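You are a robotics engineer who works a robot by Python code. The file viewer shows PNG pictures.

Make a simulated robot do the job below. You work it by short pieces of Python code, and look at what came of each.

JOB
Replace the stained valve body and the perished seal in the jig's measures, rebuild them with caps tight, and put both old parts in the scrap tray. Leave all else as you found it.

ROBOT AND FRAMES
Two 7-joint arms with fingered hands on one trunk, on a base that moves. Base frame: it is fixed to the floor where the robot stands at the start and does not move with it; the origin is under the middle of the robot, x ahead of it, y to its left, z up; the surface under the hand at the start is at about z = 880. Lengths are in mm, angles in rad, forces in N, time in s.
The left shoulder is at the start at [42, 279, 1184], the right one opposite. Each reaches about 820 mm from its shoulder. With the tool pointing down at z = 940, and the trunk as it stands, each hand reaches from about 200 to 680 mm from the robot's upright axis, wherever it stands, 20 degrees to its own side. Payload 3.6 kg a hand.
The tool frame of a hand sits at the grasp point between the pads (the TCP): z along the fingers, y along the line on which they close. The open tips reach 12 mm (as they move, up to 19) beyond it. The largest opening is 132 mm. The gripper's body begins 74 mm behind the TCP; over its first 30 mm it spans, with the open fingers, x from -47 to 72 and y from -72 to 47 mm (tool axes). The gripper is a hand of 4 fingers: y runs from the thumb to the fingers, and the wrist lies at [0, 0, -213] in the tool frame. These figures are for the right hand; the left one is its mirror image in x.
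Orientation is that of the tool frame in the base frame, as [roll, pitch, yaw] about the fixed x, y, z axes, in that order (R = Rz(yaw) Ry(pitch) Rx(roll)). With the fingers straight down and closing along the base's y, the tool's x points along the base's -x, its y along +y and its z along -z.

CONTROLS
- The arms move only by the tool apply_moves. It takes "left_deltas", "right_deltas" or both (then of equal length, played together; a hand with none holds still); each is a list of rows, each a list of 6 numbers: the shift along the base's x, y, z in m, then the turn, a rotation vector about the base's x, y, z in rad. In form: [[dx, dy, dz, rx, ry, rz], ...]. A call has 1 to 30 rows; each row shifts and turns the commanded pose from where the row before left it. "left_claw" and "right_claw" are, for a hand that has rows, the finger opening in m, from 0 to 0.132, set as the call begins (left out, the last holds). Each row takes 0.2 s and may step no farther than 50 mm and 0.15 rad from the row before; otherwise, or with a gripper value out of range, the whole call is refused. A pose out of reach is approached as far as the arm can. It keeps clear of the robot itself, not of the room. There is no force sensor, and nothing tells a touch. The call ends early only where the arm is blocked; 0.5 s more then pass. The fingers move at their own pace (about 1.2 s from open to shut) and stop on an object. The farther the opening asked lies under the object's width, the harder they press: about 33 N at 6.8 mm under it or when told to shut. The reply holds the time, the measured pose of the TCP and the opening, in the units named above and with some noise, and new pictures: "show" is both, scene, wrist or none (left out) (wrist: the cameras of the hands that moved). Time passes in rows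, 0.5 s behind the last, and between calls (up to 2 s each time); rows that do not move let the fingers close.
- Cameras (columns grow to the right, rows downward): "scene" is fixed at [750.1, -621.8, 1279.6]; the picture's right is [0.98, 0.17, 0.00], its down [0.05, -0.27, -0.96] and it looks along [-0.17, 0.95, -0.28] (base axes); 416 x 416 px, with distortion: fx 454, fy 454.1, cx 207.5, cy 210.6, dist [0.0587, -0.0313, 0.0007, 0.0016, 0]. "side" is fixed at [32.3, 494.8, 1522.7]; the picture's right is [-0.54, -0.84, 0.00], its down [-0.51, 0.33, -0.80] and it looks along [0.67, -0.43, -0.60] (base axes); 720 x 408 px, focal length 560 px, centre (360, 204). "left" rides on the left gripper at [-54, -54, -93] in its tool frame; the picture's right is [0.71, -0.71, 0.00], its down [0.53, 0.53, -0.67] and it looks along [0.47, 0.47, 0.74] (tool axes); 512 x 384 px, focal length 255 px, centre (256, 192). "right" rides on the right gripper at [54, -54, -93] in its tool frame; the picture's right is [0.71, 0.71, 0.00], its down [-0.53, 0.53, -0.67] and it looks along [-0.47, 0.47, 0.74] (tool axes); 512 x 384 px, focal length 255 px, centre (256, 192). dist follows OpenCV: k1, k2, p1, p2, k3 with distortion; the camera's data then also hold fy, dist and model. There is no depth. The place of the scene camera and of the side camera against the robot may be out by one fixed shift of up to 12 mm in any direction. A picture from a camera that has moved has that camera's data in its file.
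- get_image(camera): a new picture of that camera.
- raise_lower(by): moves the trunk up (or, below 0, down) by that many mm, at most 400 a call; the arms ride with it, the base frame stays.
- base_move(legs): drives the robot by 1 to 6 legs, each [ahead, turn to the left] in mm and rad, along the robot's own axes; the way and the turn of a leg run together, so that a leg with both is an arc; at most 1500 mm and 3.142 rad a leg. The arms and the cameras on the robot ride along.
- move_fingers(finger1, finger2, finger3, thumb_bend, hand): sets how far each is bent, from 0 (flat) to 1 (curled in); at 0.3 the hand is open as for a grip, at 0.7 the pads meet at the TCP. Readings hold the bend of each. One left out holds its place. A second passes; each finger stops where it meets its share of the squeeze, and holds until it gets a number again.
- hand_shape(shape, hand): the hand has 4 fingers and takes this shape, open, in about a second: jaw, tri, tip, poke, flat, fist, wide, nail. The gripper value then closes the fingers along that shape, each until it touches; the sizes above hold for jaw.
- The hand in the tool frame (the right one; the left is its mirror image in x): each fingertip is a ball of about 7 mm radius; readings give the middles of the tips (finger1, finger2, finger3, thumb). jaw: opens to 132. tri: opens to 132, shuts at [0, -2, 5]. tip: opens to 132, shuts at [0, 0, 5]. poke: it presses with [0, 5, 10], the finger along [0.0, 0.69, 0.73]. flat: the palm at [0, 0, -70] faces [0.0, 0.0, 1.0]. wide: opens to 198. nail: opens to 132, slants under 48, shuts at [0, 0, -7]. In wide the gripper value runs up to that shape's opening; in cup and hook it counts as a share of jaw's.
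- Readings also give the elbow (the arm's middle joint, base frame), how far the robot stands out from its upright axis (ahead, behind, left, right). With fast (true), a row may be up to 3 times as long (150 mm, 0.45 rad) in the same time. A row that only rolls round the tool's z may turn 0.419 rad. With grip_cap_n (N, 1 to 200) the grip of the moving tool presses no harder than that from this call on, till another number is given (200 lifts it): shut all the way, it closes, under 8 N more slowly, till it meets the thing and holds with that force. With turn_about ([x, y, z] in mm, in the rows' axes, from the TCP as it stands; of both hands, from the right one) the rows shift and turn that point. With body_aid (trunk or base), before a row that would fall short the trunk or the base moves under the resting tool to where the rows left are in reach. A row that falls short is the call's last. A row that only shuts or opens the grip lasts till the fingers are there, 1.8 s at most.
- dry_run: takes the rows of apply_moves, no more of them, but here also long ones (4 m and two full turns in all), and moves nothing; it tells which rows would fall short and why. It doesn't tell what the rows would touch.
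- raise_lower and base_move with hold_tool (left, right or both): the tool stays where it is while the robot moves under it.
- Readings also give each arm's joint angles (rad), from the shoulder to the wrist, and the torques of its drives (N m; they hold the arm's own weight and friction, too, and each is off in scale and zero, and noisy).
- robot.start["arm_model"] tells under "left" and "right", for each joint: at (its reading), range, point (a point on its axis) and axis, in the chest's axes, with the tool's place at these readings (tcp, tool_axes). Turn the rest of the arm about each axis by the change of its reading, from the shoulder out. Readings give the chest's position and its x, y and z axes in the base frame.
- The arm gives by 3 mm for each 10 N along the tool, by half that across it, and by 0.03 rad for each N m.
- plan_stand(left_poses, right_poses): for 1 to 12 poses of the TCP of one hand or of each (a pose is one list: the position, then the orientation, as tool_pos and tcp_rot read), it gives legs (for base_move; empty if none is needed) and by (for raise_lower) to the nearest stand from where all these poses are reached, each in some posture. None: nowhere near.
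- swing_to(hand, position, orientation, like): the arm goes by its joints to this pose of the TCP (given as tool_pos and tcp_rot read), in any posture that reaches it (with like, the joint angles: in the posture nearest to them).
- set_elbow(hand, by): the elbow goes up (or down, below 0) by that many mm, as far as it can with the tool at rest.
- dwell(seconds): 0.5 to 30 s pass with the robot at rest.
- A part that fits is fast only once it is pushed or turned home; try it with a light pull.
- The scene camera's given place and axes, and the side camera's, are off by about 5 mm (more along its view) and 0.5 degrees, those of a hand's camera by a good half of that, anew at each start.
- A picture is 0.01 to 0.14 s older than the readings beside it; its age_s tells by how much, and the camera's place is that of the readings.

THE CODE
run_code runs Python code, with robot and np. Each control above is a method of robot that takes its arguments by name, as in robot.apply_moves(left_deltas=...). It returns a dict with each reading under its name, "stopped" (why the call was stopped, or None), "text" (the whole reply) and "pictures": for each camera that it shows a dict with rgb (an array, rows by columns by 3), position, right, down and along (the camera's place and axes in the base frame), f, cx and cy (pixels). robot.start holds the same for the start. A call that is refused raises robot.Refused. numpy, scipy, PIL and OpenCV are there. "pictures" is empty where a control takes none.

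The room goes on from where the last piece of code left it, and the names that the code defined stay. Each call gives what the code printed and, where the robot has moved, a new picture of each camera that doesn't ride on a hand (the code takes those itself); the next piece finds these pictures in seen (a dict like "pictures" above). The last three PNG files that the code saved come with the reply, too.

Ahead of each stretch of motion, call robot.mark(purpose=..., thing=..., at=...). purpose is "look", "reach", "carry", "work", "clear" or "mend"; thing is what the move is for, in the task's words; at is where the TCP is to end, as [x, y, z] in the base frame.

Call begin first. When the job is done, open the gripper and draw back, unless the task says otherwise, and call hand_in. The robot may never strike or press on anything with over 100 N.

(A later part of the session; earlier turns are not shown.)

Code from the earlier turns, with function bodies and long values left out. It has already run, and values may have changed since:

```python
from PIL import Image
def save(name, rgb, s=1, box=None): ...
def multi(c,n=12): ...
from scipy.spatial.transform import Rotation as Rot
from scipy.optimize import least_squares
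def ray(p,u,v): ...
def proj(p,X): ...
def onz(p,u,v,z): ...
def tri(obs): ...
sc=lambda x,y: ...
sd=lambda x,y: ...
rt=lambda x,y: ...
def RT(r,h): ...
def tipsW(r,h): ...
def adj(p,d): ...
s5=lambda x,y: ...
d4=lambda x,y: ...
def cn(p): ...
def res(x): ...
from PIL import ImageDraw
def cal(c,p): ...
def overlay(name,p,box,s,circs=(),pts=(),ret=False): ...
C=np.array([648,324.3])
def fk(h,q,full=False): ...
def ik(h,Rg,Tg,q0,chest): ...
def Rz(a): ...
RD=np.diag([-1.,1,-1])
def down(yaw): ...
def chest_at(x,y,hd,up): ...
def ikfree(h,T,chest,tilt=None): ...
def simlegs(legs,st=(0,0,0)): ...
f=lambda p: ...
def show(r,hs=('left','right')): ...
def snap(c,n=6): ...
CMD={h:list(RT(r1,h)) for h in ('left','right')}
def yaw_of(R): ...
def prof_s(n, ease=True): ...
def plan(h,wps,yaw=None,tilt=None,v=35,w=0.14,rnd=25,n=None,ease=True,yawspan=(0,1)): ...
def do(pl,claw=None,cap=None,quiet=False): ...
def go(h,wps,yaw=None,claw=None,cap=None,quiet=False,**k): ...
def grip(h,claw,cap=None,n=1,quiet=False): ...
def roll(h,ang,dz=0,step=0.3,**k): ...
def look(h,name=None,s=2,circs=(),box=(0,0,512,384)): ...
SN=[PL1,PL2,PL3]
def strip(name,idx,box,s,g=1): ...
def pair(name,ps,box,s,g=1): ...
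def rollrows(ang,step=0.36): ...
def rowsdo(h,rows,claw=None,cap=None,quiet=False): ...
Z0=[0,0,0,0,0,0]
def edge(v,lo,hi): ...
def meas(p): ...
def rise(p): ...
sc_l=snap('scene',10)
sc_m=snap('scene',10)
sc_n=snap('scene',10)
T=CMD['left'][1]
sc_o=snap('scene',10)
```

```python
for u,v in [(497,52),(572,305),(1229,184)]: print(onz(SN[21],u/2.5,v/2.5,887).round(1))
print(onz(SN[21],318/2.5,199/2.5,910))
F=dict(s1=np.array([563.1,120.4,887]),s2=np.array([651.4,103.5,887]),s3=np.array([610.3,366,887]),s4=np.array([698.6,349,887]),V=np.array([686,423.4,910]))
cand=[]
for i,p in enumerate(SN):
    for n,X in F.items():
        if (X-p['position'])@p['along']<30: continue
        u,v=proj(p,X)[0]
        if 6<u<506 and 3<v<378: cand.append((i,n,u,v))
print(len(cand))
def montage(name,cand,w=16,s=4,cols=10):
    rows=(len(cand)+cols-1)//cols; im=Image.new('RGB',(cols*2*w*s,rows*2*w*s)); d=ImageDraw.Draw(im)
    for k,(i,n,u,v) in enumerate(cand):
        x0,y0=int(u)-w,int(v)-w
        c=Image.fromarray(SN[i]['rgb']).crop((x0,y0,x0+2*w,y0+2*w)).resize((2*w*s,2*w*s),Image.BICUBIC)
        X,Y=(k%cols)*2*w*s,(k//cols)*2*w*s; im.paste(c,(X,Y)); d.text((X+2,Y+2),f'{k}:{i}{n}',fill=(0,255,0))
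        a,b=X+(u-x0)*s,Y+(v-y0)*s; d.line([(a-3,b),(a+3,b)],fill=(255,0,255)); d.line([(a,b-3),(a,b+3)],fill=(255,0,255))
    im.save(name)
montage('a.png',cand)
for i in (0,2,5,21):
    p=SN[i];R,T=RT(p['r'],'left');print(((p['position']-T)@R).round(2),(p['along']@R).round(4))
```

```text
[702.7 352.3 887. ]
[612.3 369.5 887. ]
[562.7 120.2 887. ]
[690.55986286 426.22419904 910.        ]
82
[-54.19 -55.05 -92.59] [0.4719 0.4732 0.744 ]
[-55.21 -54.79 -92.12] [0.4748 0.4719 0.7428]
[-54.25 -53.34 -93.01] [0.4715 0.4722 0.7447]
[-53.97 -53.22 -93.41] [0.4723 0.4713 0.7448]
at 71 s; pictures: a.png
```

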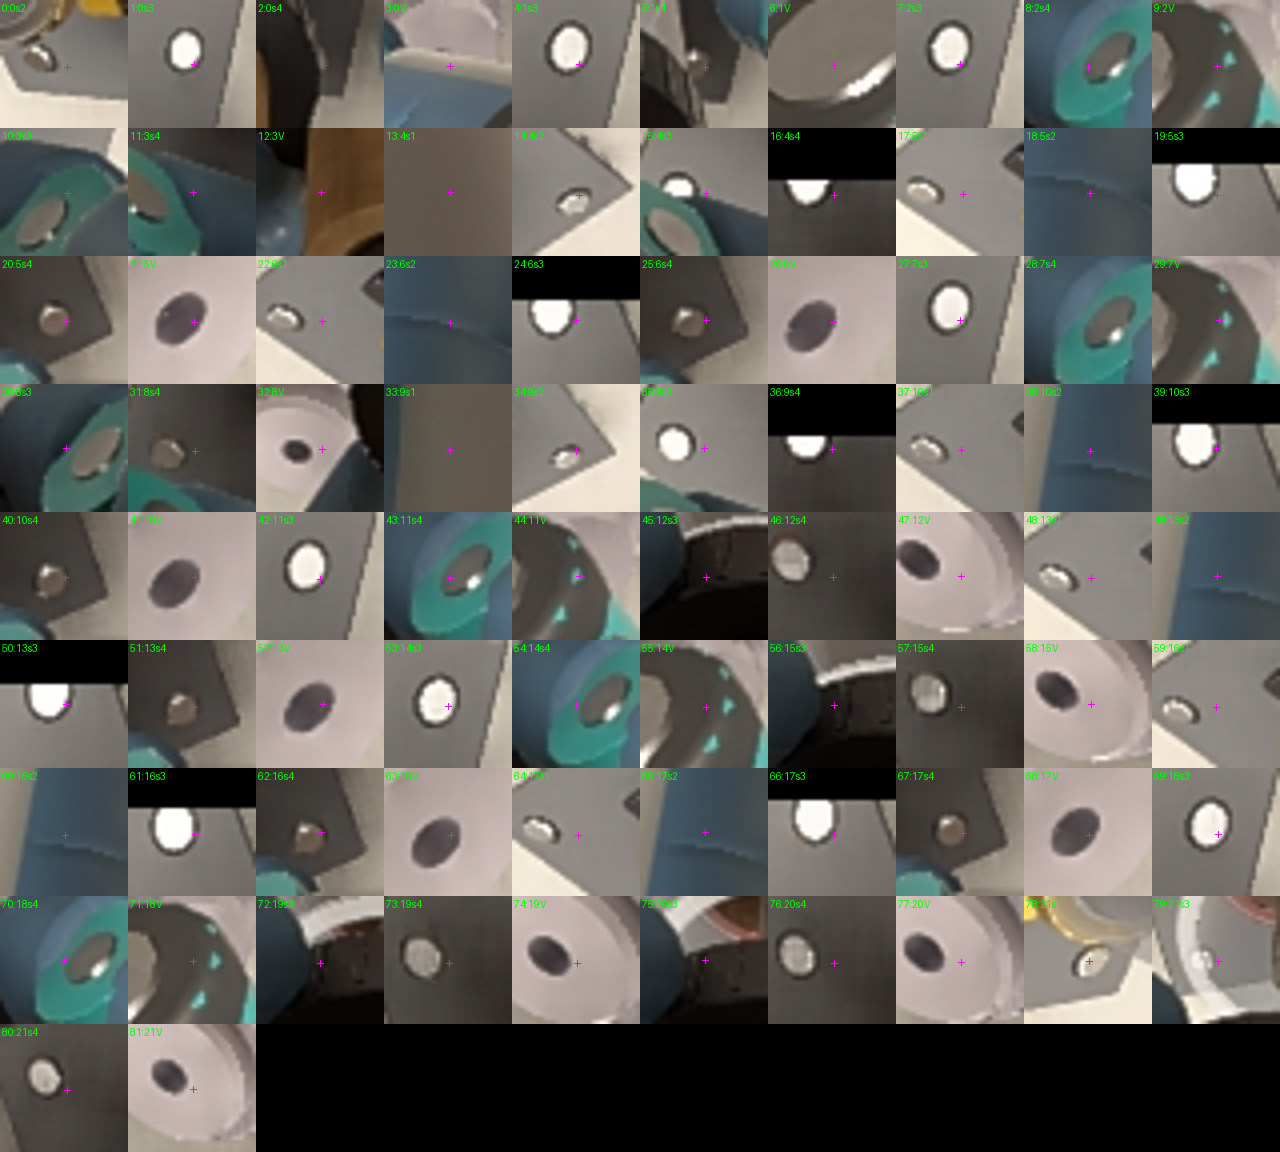

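```python
pick={1:(184,50),0:(39,58),4:(569,48),7:(950,48),14:(574,202),17:(924,191),19:(1194,180),20:(53,320),21:(180,319),22:(284,318),25:(688,322),26:(811,326),27:(950,307),31:(169,454),32:(297,451),34:(566,458),35:(675,443),37:(928,448),39:(1194,443),40:(50,580),41:(174,584),42:(307,566),46:(791,560),47:(918,559),48:(1057,578),51:(181,709),52:(308,707),53:(437,700),57:(928,693),58:(1056,690),59:(1180,711),61:(175,828),62:(308,838),63:(436,842),64:(540,830),67:(950,830),68:(1076,831),69:(1209,823),73:(422,958),74:(549,956),76:(797,955),77:(923,952),78:(1091,963),79:(1202,961),80:(44,1077),81:(169,1076)}
OBS=[]
for k,(a,b) in pick.items():
    i,n,u,v=cand[k]; OBS.append((i,n,int(u)-16+(a-(k%10)*128)/4,int(v)-16+(b-(k//10)*128)/4))
# nominal mounts from the mean of many readings
def camM(p): return np.stack([p['right'],p['down'],p['along']],1)
def nominal(h):
    ps=[p for p in SN if p['h']==h]
    o=np.mean([(p['position']-RT(p['r'],h)[1])@RT(p['r'],h)[0] for p in ps],0)
    M=Rot.from_matrix([RT(p['r'],h)[0].T@camM(p) for p in ps]).mean().as_matrix()
    return o,M
NOM={'left':nominal('left')};print(NOM)
def toolpose(p):
    h=p['h'];o,M=NOM[h];R1,T1=RT(p['r'],h)
    R2=Rot.from_matrix(camM(p)@M.T).as_matrix();T2=p['position']-R2@o
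    return Rot.from_matrix([R1,R2]).mean().as_matrix(),(T1+T2)/2
HE={'left':np.zeros(6),'right':np.zeros(6)}
def mkcam(p,R,T,he):
    o,M=NOM[p['h']];Mw=R@Rot.from_rotvec(he[3:]).as_matrix()@M
    return dict(rgb=p['rgb'],position=T+R@(o+he[:3]),right=Mw[:,0],down=Mw[:,1],along=Mw[:,2],f=p['f'],cx=p['cx'],cy=p['cy'])
def hc(p): return mkcam(p,*toolpose(p),HE[p['h']])
def bundle(h,OBS,F,extra=None):
    ids=sorted({o[0] for o in OBS}); nm=list(F); TP={i:toolpose(SN[i]) for i in ids}
    def res(x):
        he=x[:6];X={n:x[6+3*j:9+3*j] for j,n in enumerate(nm)};d=x[6+3*len(nm):].reshape(-1,6)
        cam={i:mkcam(SN[i],Rot.from_rotvec(d[k,3:]).as_matrix()@TP[i][0],TP[i][1]+d[k,:3],he) for k,i in enumerate(ids)}
        r=[he[:3]/3,he[3:]/.006,(d[:,:3]/.4).ravel(),(d[:,3:]/.0018).ravel()]
        r+=[(proj(cam[i],X[n])[0]-(u,v))/.35 for i,n,u,v in OBS]
        r+=[(X[n]-F[n])/[3,3,1.5] for n in nm]
        return np.concatenate(r)
    x0=np.r_[HE[h],np.concatenate([F[n] for n in nm]),np.zeros(6*len(ids))]
    o=least_squares(res,x0,x_scale='jac',loss='soft_l1'); cov=np.linalg.inv(o.jac.T@o.jac)
    print('cost',o.cost,'he',o.x[:6].round(4),'sd',np.sqrt(np.diag(cov))[:6].round(4))
    X={n:o.x[6+3*j:9+3*j] for j,n in enumerate(nm)}
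    for n in nm: print(n,X[n].round(1))
    return o.x[:6],X
HE['left'],FL=bundle('left',OBS,F)
Cc=(FL['s3']+FL['s4'])/2;Ac=(FL['s1']+FL['s2'])/2;u=(Cc-Ac)/np.linalg.norm(Cc-Ac);print(np.linalg.norm(Cc-Ac),(Ac+Cc)/2+90*u,(Ac+Cc)/2-90*u)
cs=[(647.5,324.6,z,rr) for z,rr in [(995,1.5),(983,18.5),(935,18.5),(932,20)]]+[(*FL['V'][:2],z,rr) for z,rr in [(FL['V'][2],3.5),(FL['V'][2]-1,14.5),(900,17.5)]]
overlay('a.png',hc(SN[21]),(90,30,310,200),6,cs)
overlay('b.png',hc(SN[1]),(170,70,330,260),6,[(647.5,324.6,z,rr) for z,rr in [(1021,10.5),(995,20),(985,20),(995,12),(935,18.5),(932,20)]])
```

```text
{'left': (array([-54.03631615, -53.8076598 , -92.43523856]), array([[ 0.70727237,  0.52584499,  0.47249639],
       [-0.70694114,  0.52619681,  0.4726004 ],
       [-0.00011154, -0.66828434,  0.74390592]]))}
cost 22.13621252993693 he [ 4.423  -1.6292  3.539  -0.0017 -0.0006 -0.0023] sd [0.7355 0.694  1.7397 0.0025 0.0027 0.0054]
s1 [562.2 121.1 887.3]
s2 [651.1 105.1 887.8]
s3 [610.3 366.8 887.5]
s4 [698.9 349.6 886.9]
V [686.9 423.1 909.1]
249.7776791050961 [647.93006875 323.99046813 887.24547105] [613.33248662 147.34692939 887.50534139]
at 71 s; pictures: a.png, b.png
```

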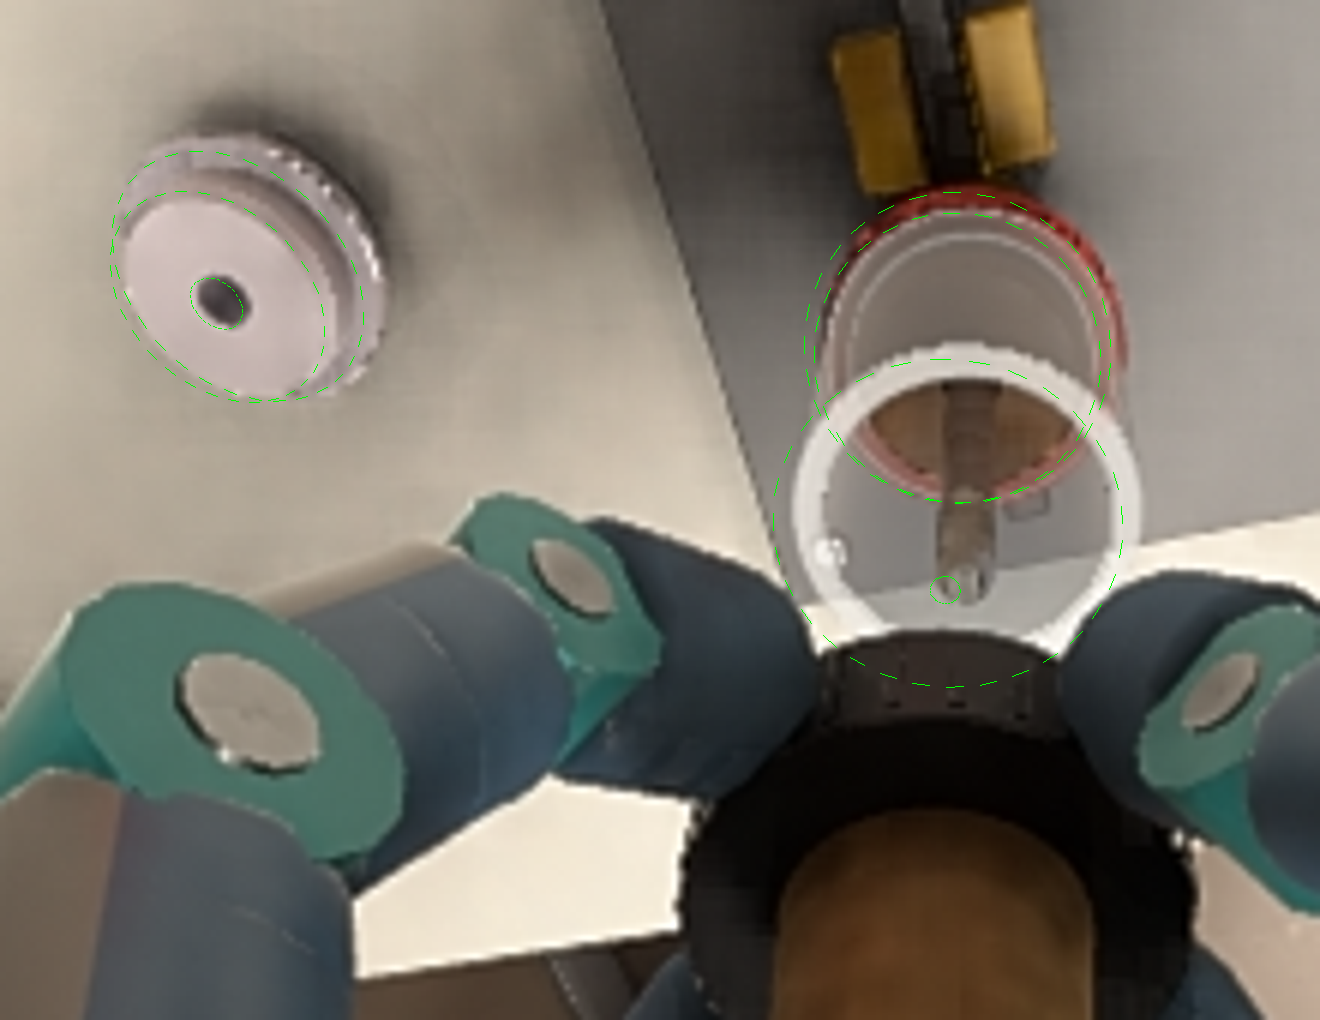

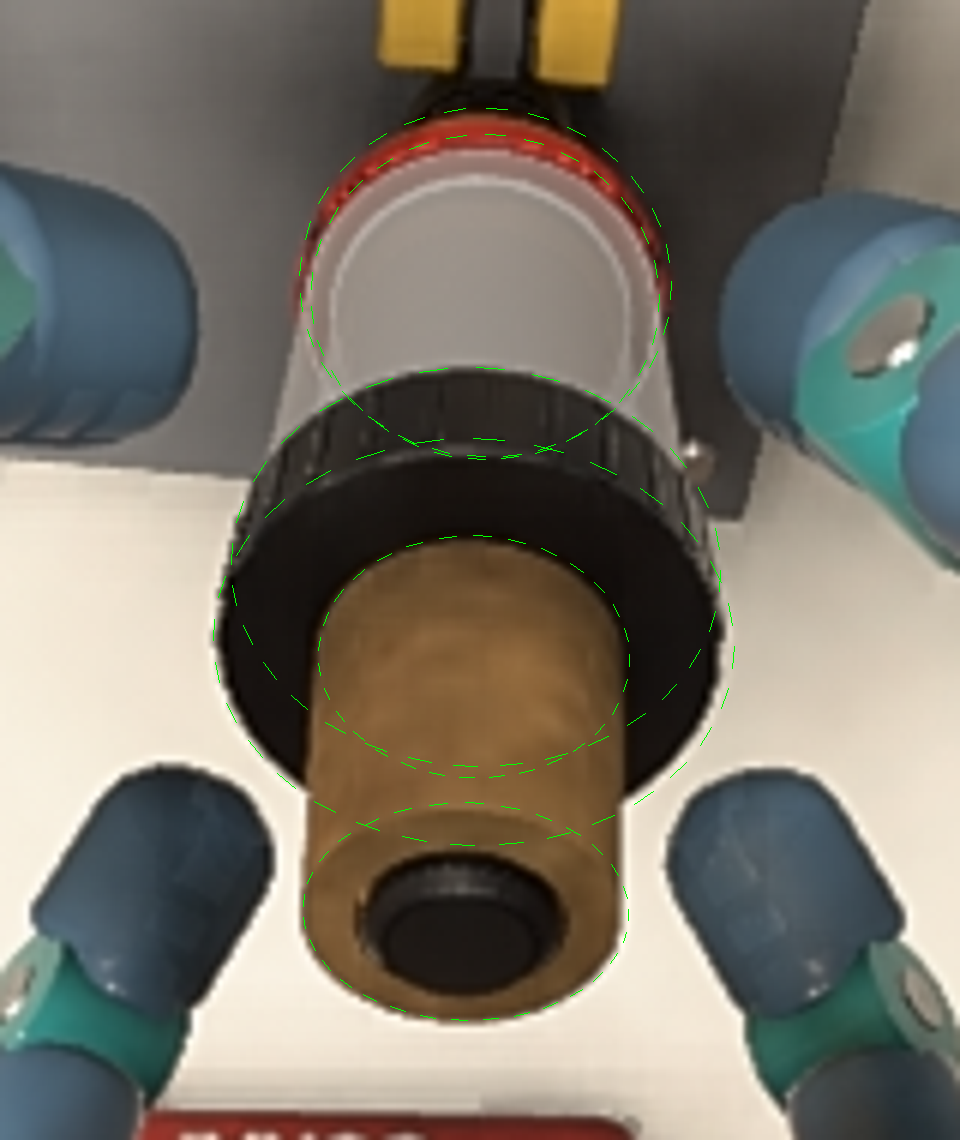

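```python
EX,EY=np.array([.982,-.189]),np.array([.189,.982])
W=lambda a,b:a*EX+b*EY
capC=W(700,405);glassC=W(690,500);sealC=W(680,590);print(capC,glassC,sealC)
C=np.array([647.7,324.2]);A=np.array([613.6,147.2]);V=FL['V'][:2]
robot.mark(purpose='carry',thing='cap of the measure with the stained valve body',at=[*capC,893])
r=go('left',[[*capC,1040],[*capC,905]],yaw=.58,rnd=70,v=35)
r=go('left',[[*capC,892]],v=6); look('left','a.png',2)
sc=snap('scene',10)
overlay('b.png',cal('scene',sc),(250,200,350,300),9,[(*capC,880,19.5)],pts=tipsW(r,'left'))
```

```text
[763.945 265.41 ] [772.08 360.59] [779.27 450.86]
left t 73.8 rows 10 pos [763.7 264.1 905.5] err [-0.2 -1.3  0.5] rot err [ 0.001  0.002 -0.002] yaw 0.58 open 36.8
   q [ 1.21  0.84 -1.14  1.45 -1.72  1.52 -0.01] tq [13.8, 4.65, 5.13, 0.35, -0.04, -0.12, -0.17]
   tips [[-22.4, 0.2, 3.8], [0.7, 23.4, 3.9], [21.2, 0.7, 3.3], [0.1, -21.4, 3.9]] mid [763.4 264.8 901.8]
left t 74.8 rows 4 pos [764.1 264.5 894.3] err [ 0.2 -0.9  2.3] rot err [ 0.001  0.002 -0.002] yaw 0.58 open 36.8
   q [ 1.2   0.83 -1.15  1.44 -1.73  1.5  -0.02] tq [13.85, 4.92, 5.16, 0.35, -0.02, -0.05, -0.17]
   tips [[-22.4, 0.2, 3.8], [0.7, 23.4, 3.9], [21.2, 0.7, 3.3], [0.1, -21.4, 3.9]] mid [763.8 265.2 890.6]
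snap 22
at 75 s; pictures: scene, side, a.png, b.png
```

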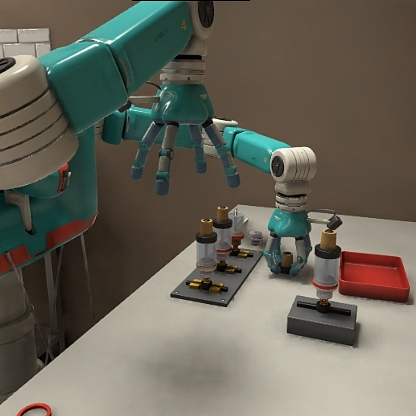

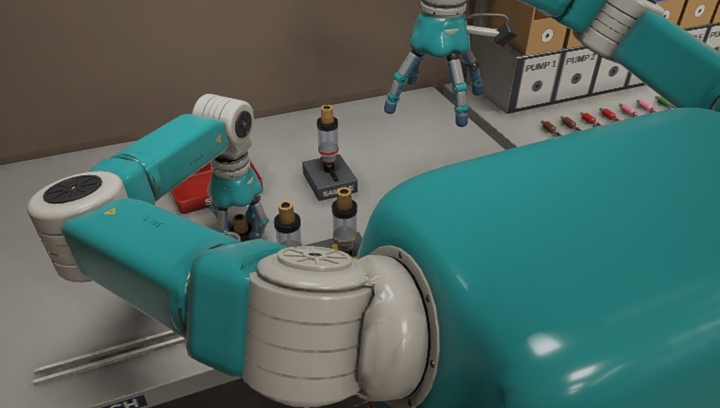

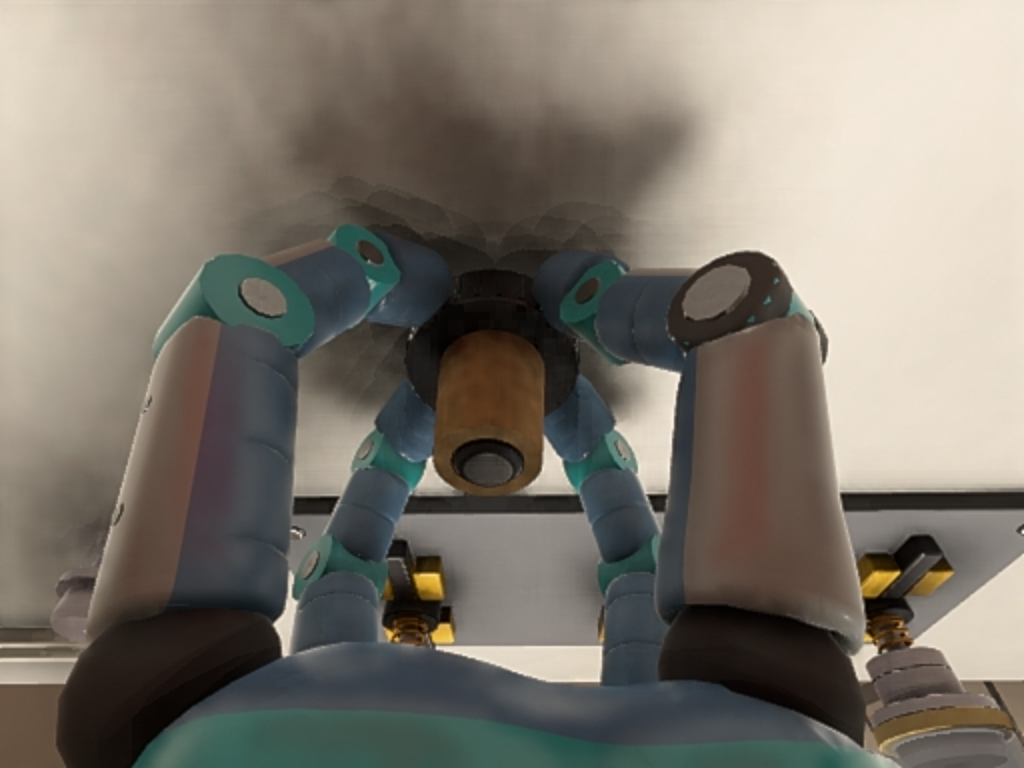

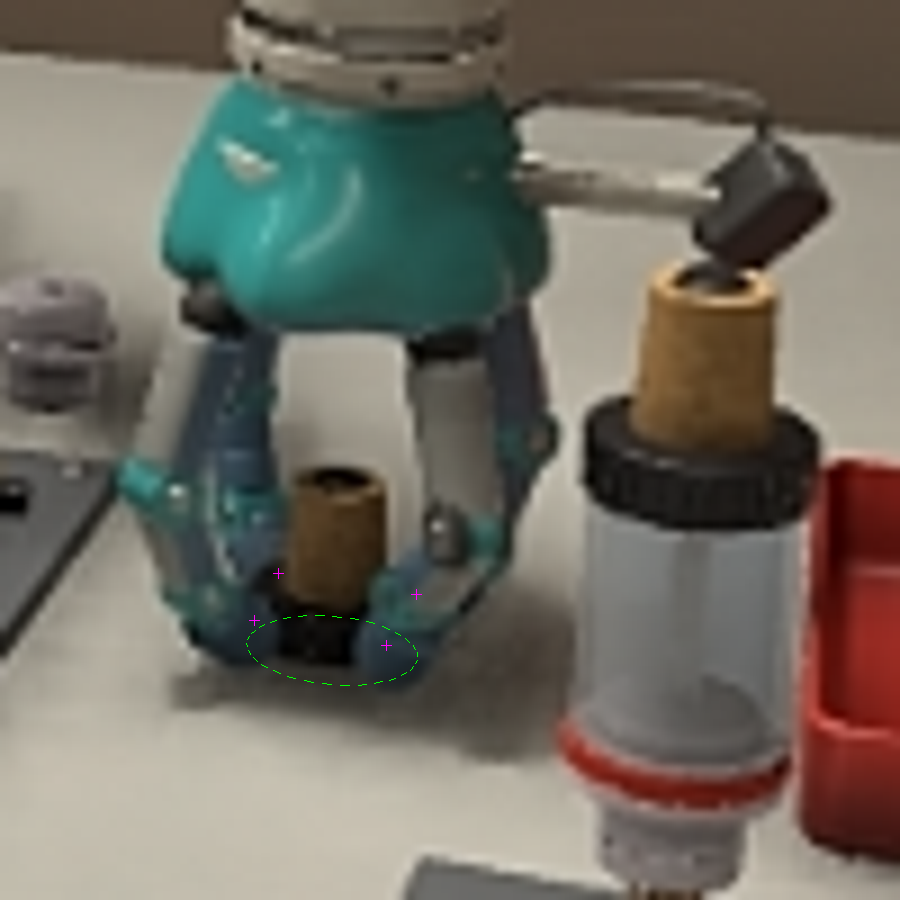

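```python
r=go('left',[[*capC,889]],n=1)
r=grip('left',56); look('left','a.png',2)
sc=snap('scene',10)
overlay('b.png',cal('scene',sc),(250,200,350,300),9,[(*capC,880,19.5)],pts=tipsW(r,'left'))
```

```text
left t 75.3 rows 1 pos [762.7 264.8 891. ] err [-1.2 -0.6  2. ] rot err [ 0.001  0.002 -0.002] yaw 0.58 open 36.8
   q [ 1.19  0.83 -1.15  1.44 -1.73  1.5  -0.02] tq [13.59, 4.61, 5.28, 0.41, 0.01, -0.07, -0.23]
   tips [[-22.4, 0.2, 3.8], [0.7, 23.4, 3.9], [21.2, 0.7, 3.3], [0.1, -21.4, 3.9]] mid [762.4 265.5 887.3]
left t 76.8 rows 1 pos [764.3 265.  893.9] err [ 0.4 -0.4  4.9] rot err [ 0.001  0.002 -0.002] yaw 0.58 open 56.9
   q [ 1.2   0.83 -1.15  1.44 -1.73  1.5  -0.02] tq [12.65, 4.72, 4.2, 0.17, 0.06, 0.01, -0.23]
   tips [[-35.3, 0.5, 4.3], [0.2, 35.8, 4.8], [38.5, 0.1, 4.7], [-0.2, -34.0, 4.4]] mid [763.3 265.1 889.4]
snap 23
at 77 s; pictures: scene, side, a.png, b.png
```

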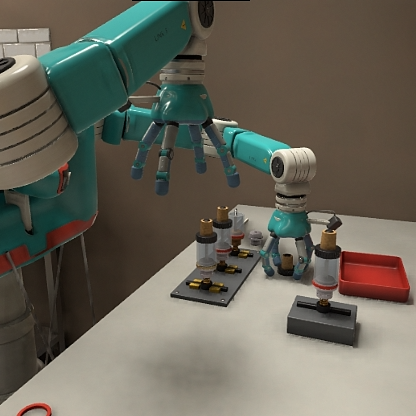

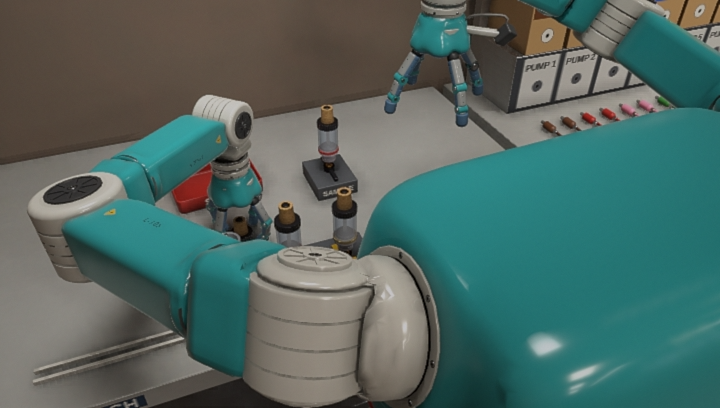

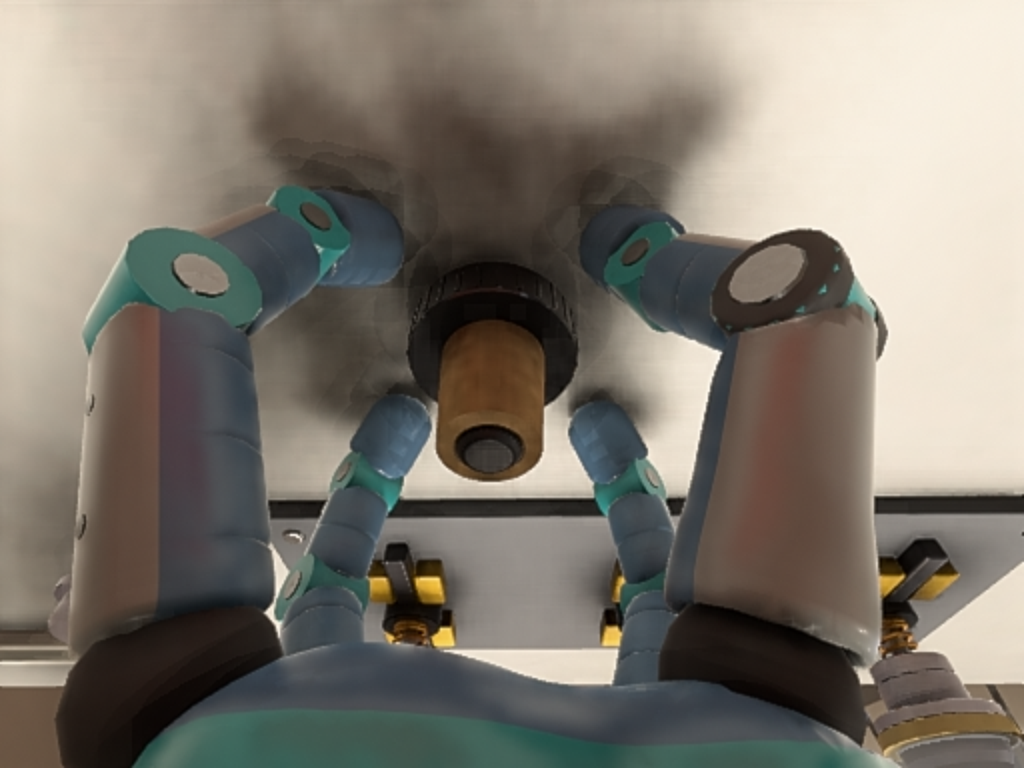

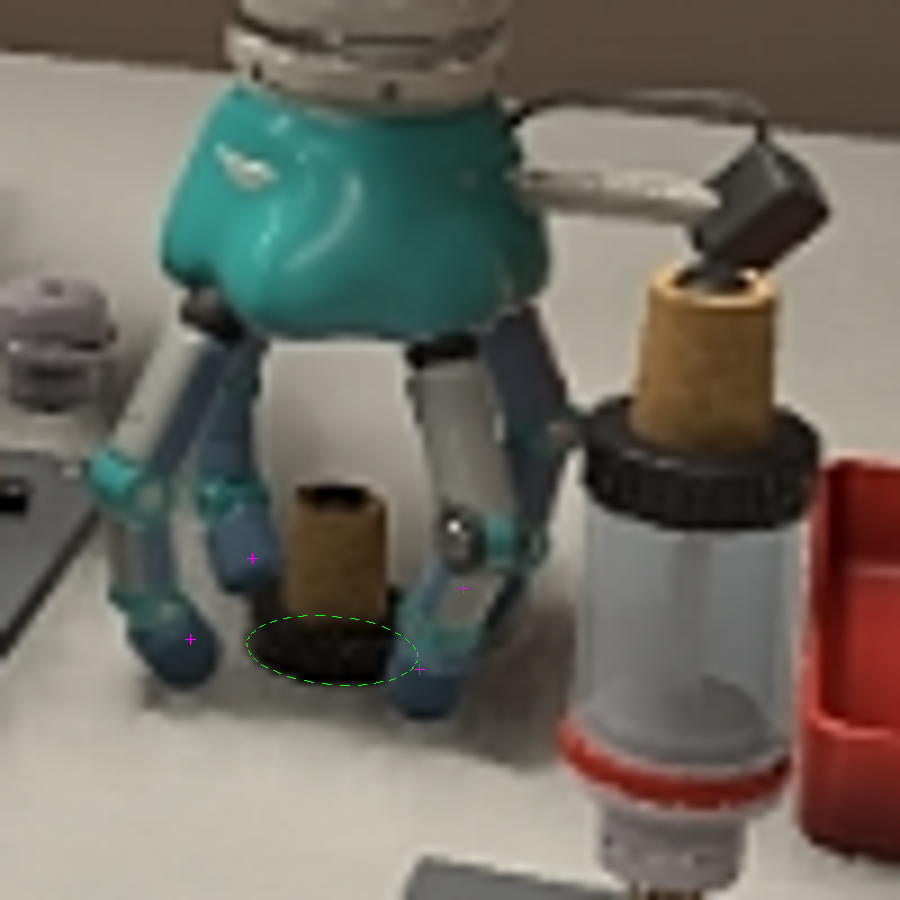

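```python
robot.mark(purpose='reach',thing='glass of the measure with the stained valve body',at=[*C,972])
OFF={'left':np.array([.7,1.0,0]),'right':np.zeros(3)}
r=go('left',[[*capC,1045],[*(C+OFF['left'][:2]),1045],[*(C+OFF['left'][:2]),971]],rnd=35,v=35); look('left')
r=grip('left',20,cap=15); look('left')
robot.mark(purpose='carry',thing='glass',at=[*glassC,918])
r=rowsdo('left',[[0,0,.003,0,0,0]]*2); look('left')
strip('a.png',[24,25,26],(180,50,320,250),3.5,.8)
sc=snap('scene',10); meas(sc)
pair('b.png',[sc_o,sc],(215,185,270,265),12,.7)
```

```text
left t 79.9 rows 13 pos [646.3 324.2 973.2] err [-2.1 -1.   2.2] rot err [ 0.001  0.002 -0.002] yaw 0.58 open 55.5
   q [ 1.16  1.23 -1.04  2.06 -1.57  1.58  0.23] tq [10.69, 5.28, 5.12, 0.03, 0.11, -0.07, -0.18]
   tips [[-35.3, 0.5, 4.3], [0.2, 35.8, 4.8], [35.4, -0.2, 5.3], [-0.2, -34.0, 4.4]] mid [646.  324.6 968.5]
snap 24
left t 81.2 rows 1 pos [646.2 323.9 973.1] err [-2.2 -1.3  2.1] rot err [ 0.001  0.002 -0.002] yaw 0.58 open 31.8
   q [ 1.16  1.23 -1.04  2.06 -1.57  1.58  0.23] tq [10.27, 5.17, 5.08, -0.2, 0.05, -0.03, -0.21]
   tips [[-24.2, -0.2, 5.3], [-0.2, 23.1, 4.1], [21.0, -0.3, 4.8], [-0.2, -20.3, 4.7]] mid [646.6 324.9 968.4]
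snap 25
left t 82.1 rows 2 pos [647.2 322.7 978.8] err [-1.2 -2.5  1.8] rot err [-0.001  0.001 -0.002] yaw 0.58 open 31.8
   q [ 1.17  1.23 -1.03  2.06 -1.56  1.59  0.23] tq [10.31, 5.59, 5.04, -0.09, 0.01, -0.05, -0.18]
   tips [[-24.2, -0.2, 5.3], [-0.2, 23.1, 4.1], [21.0, -0.3, 4.8], [-0.2, -20.3, 4.7]] mid [647.6 323.7 974.1]
snap 26
cap 212.47 seal 236.85 bar [90. 74. 41. 46. 46. 24. 38.  0.  0. 21. 37. 41. 44. 51.]
at 82 s; pictures: scene, side, a.png, b.png
```

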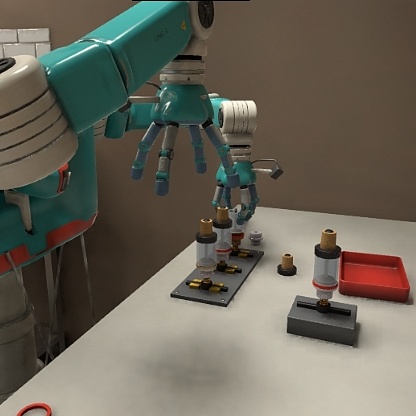

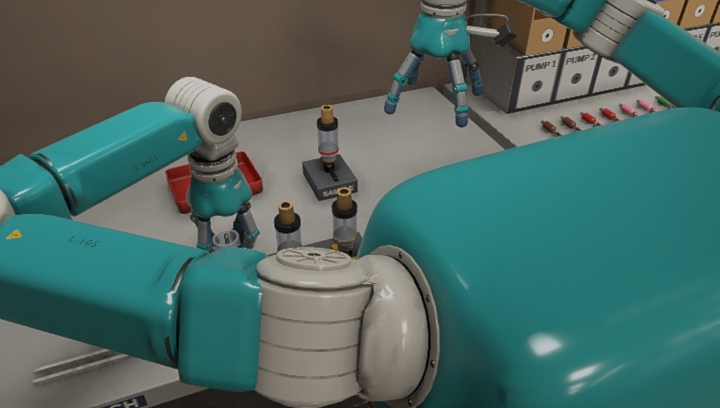

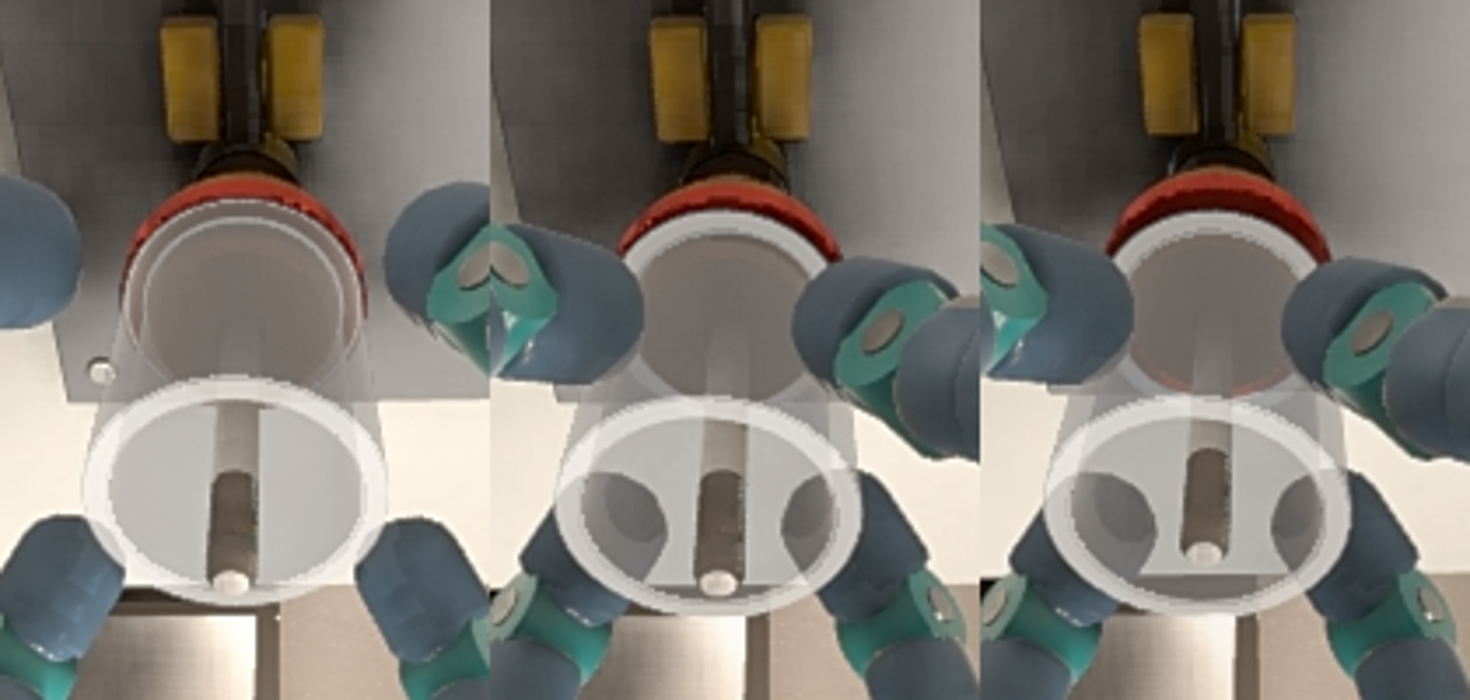

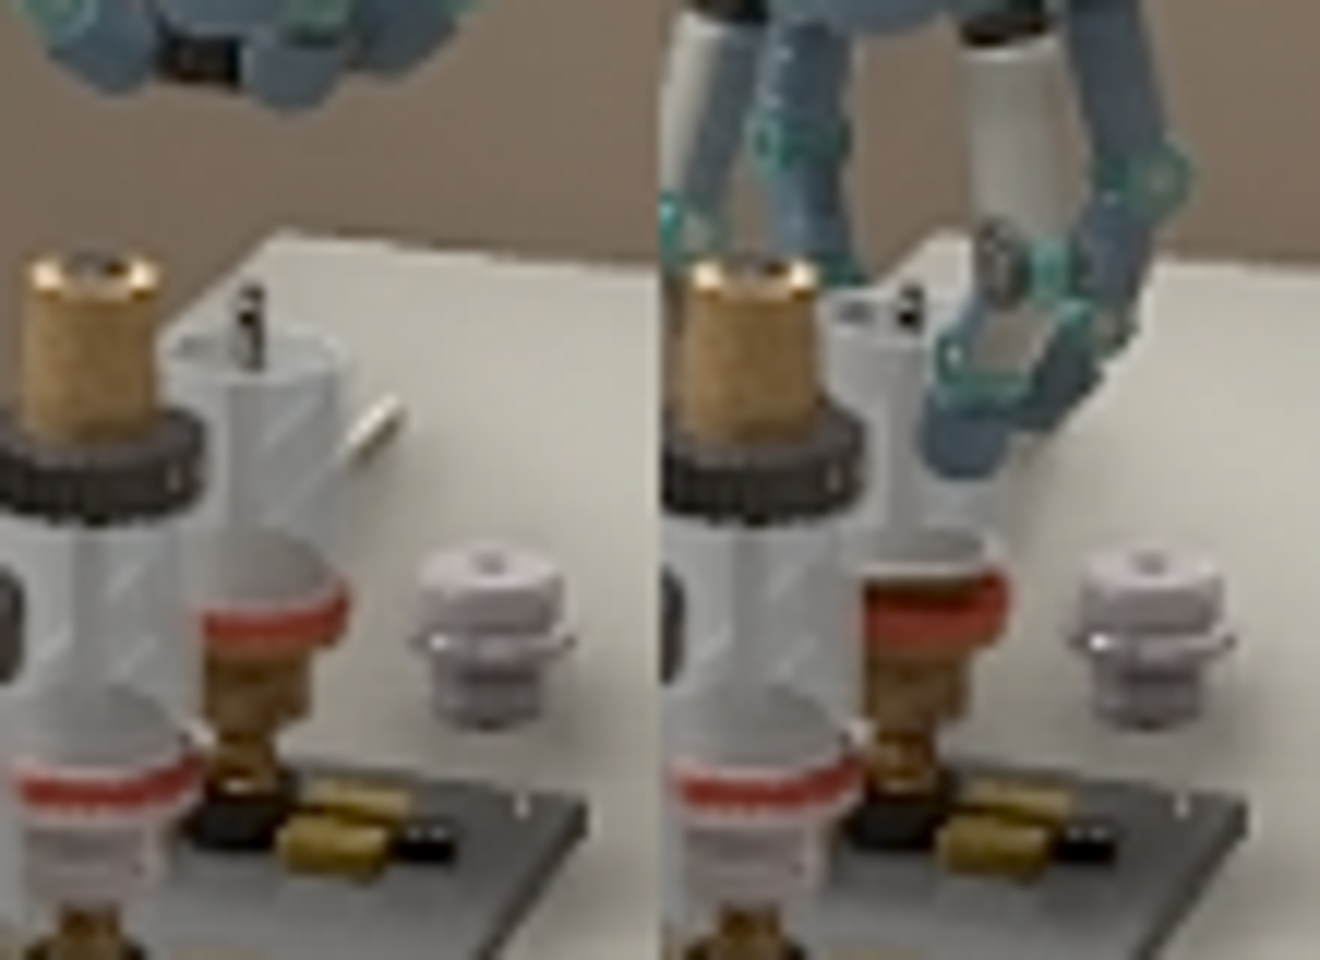

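```python
def tc(p):
    """camera in an upright tool frame: origin at the TCP, axes as the base's at yaw 0, z up"""
    return mkcam(p,RD,np.zeros(3),HE[p['h']])
T=CMD['left'][1]
r=go('left',[[T[0],T[1]+1,1062],[*glassC,1062],[*glassC,930]],rnd=22,v=32); p=look('left')
overlay('a.png',tc(p),(180,80,320,250),6,[(0,0,12,18.5),(0,0,-36,18.5),(0,0,12,15.5,(255,255,0))])
sc=snap('scene',10)
overlay('b.png',cal('scene',sc),(215,185,330,285),9,[(*glassC,880.5,18.5)]+[(*C,z,rr) for z,rr in [(932,19.5),(941,14.5)]],pts=tipsW(r,'left'))
```

```text
left t 85.4 rows 14 pos [771.4 358.7 931.7] err [-0.7 -1.9  1.7] rot err [ 0.001  0.002 -0.002] yaw 0.58 open 31.2
   q [ 1.16  1.05 -1.08  1.48 -1.66  1.54 -0.19] tq [12.66, 6.71, 5.39, 0.64, 0.12, -0.08, -0.22]
   tips [[-22.8, -0.6, 4.4], [-0.2, 23.1, 4.1], [21.0, -0.3, 4.8], [-0.2, -20.3, 4.7]] mid [771.6 359.4 927.2]
snap 27
at 85 s; pictures: scene, side, a.png, b.png
```

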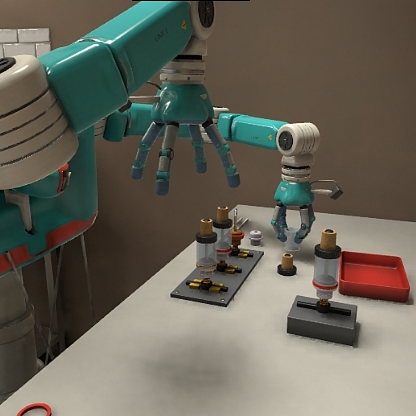

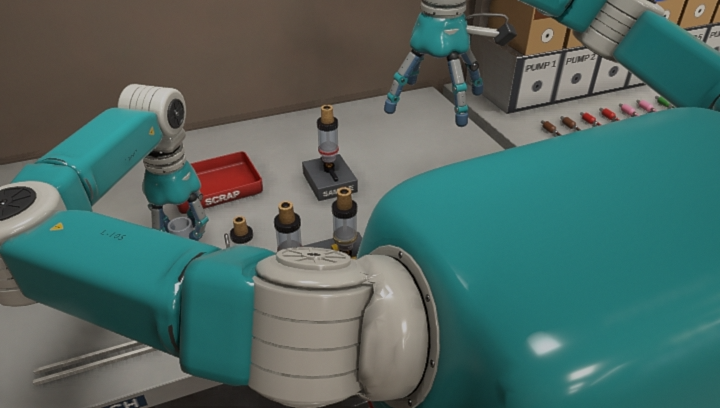

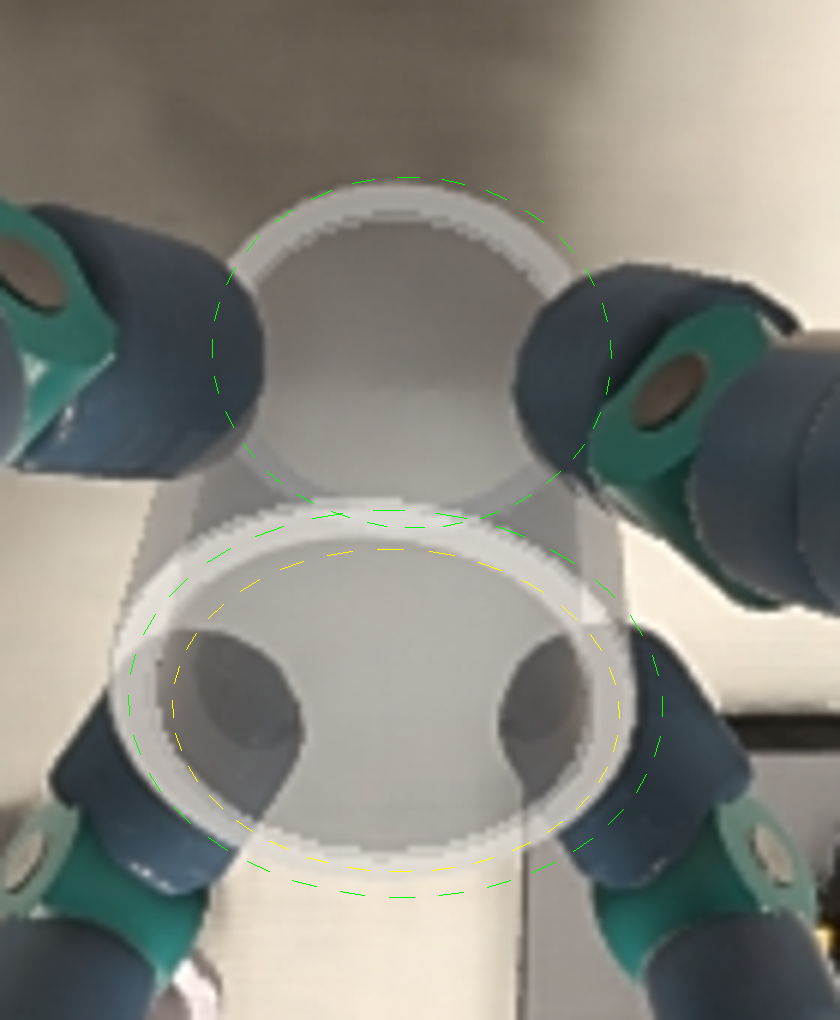

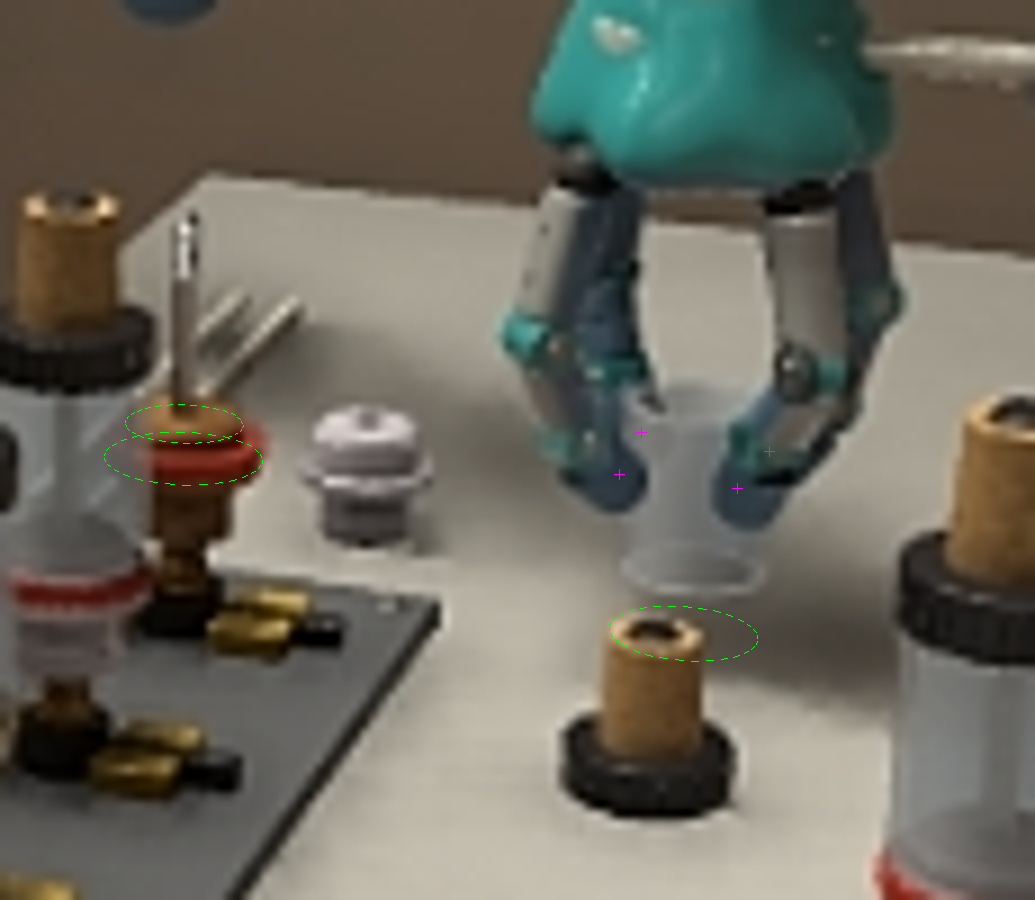

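```python
r=go('left',[[*glassC,913]],v=7)
r=grip('left',54,quiet=True); look('left')
robot.mark(purpose='reach',thing='red seal on the stained valve body',at=[*C,938])
c=C+[1.4,1.2]
r=go('left',[[*glassC,1030],[*c,1030],[*c,950]],rnd=25,v=35); p=look('left')
overlay('a.png',hc(p),(170,50,330,290),5,[(*C,z,rr) for z,rr in [(995,1.5),(935,19.5),(930,19.5),(942,14.5)]],pts=tipsW(r,'left'))
sc=snap('scene',10)
overlay('b.png',cal('scene',sc),(205,185,320,285),9,[(*glassC,880.5,18.5)],pts=tipsW(r,'left'))
```

```text
left t 87.4 rows 4 pos [772.6 359.3 914.3] err [ 0.5 -1.3  1.3] rot err [ 0.001  0.002 -0.002] yaw 0.58 open 31.2
   q [ 1.14  1.04 -1.09  1.47 -1.68  1.52 -0.2 ] tq [12.84, 6.14, 5.27, 0.23, 0.1, -0.04, -0.21]
   tips [[-22.8, -0.6, 4.4], [-0.2, 23.1, 4.1], [21.0, -0.3, 4.8], [-0.2, -20.3, 4.7]] mid [772.8 360.  909.8]
snap 28
left t 92.1 rows 12 pos [649.6 326.8 952.7] err [0.5 1.4 2.7] rot err [-0.001  0.001 -0.002] yaw 0.58 open 52.7
   q [ 1.11  1.22 -1.05  2.05 -1.62  1.55  0.22] tq [10.77, 5.73, 5.23, -0.03, 0.1, 0.02, -0.23]
   tips [[-32.6, -0.1, 5.8], [0.6, 34.0, 6.1], [34.8, 0.0, 6.0], [0.5, -33.8, 5.6]] mid [648.9 326.4 946.8]
snap 29
at 92 s; pictures: scene, side, a.png, b.png
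```

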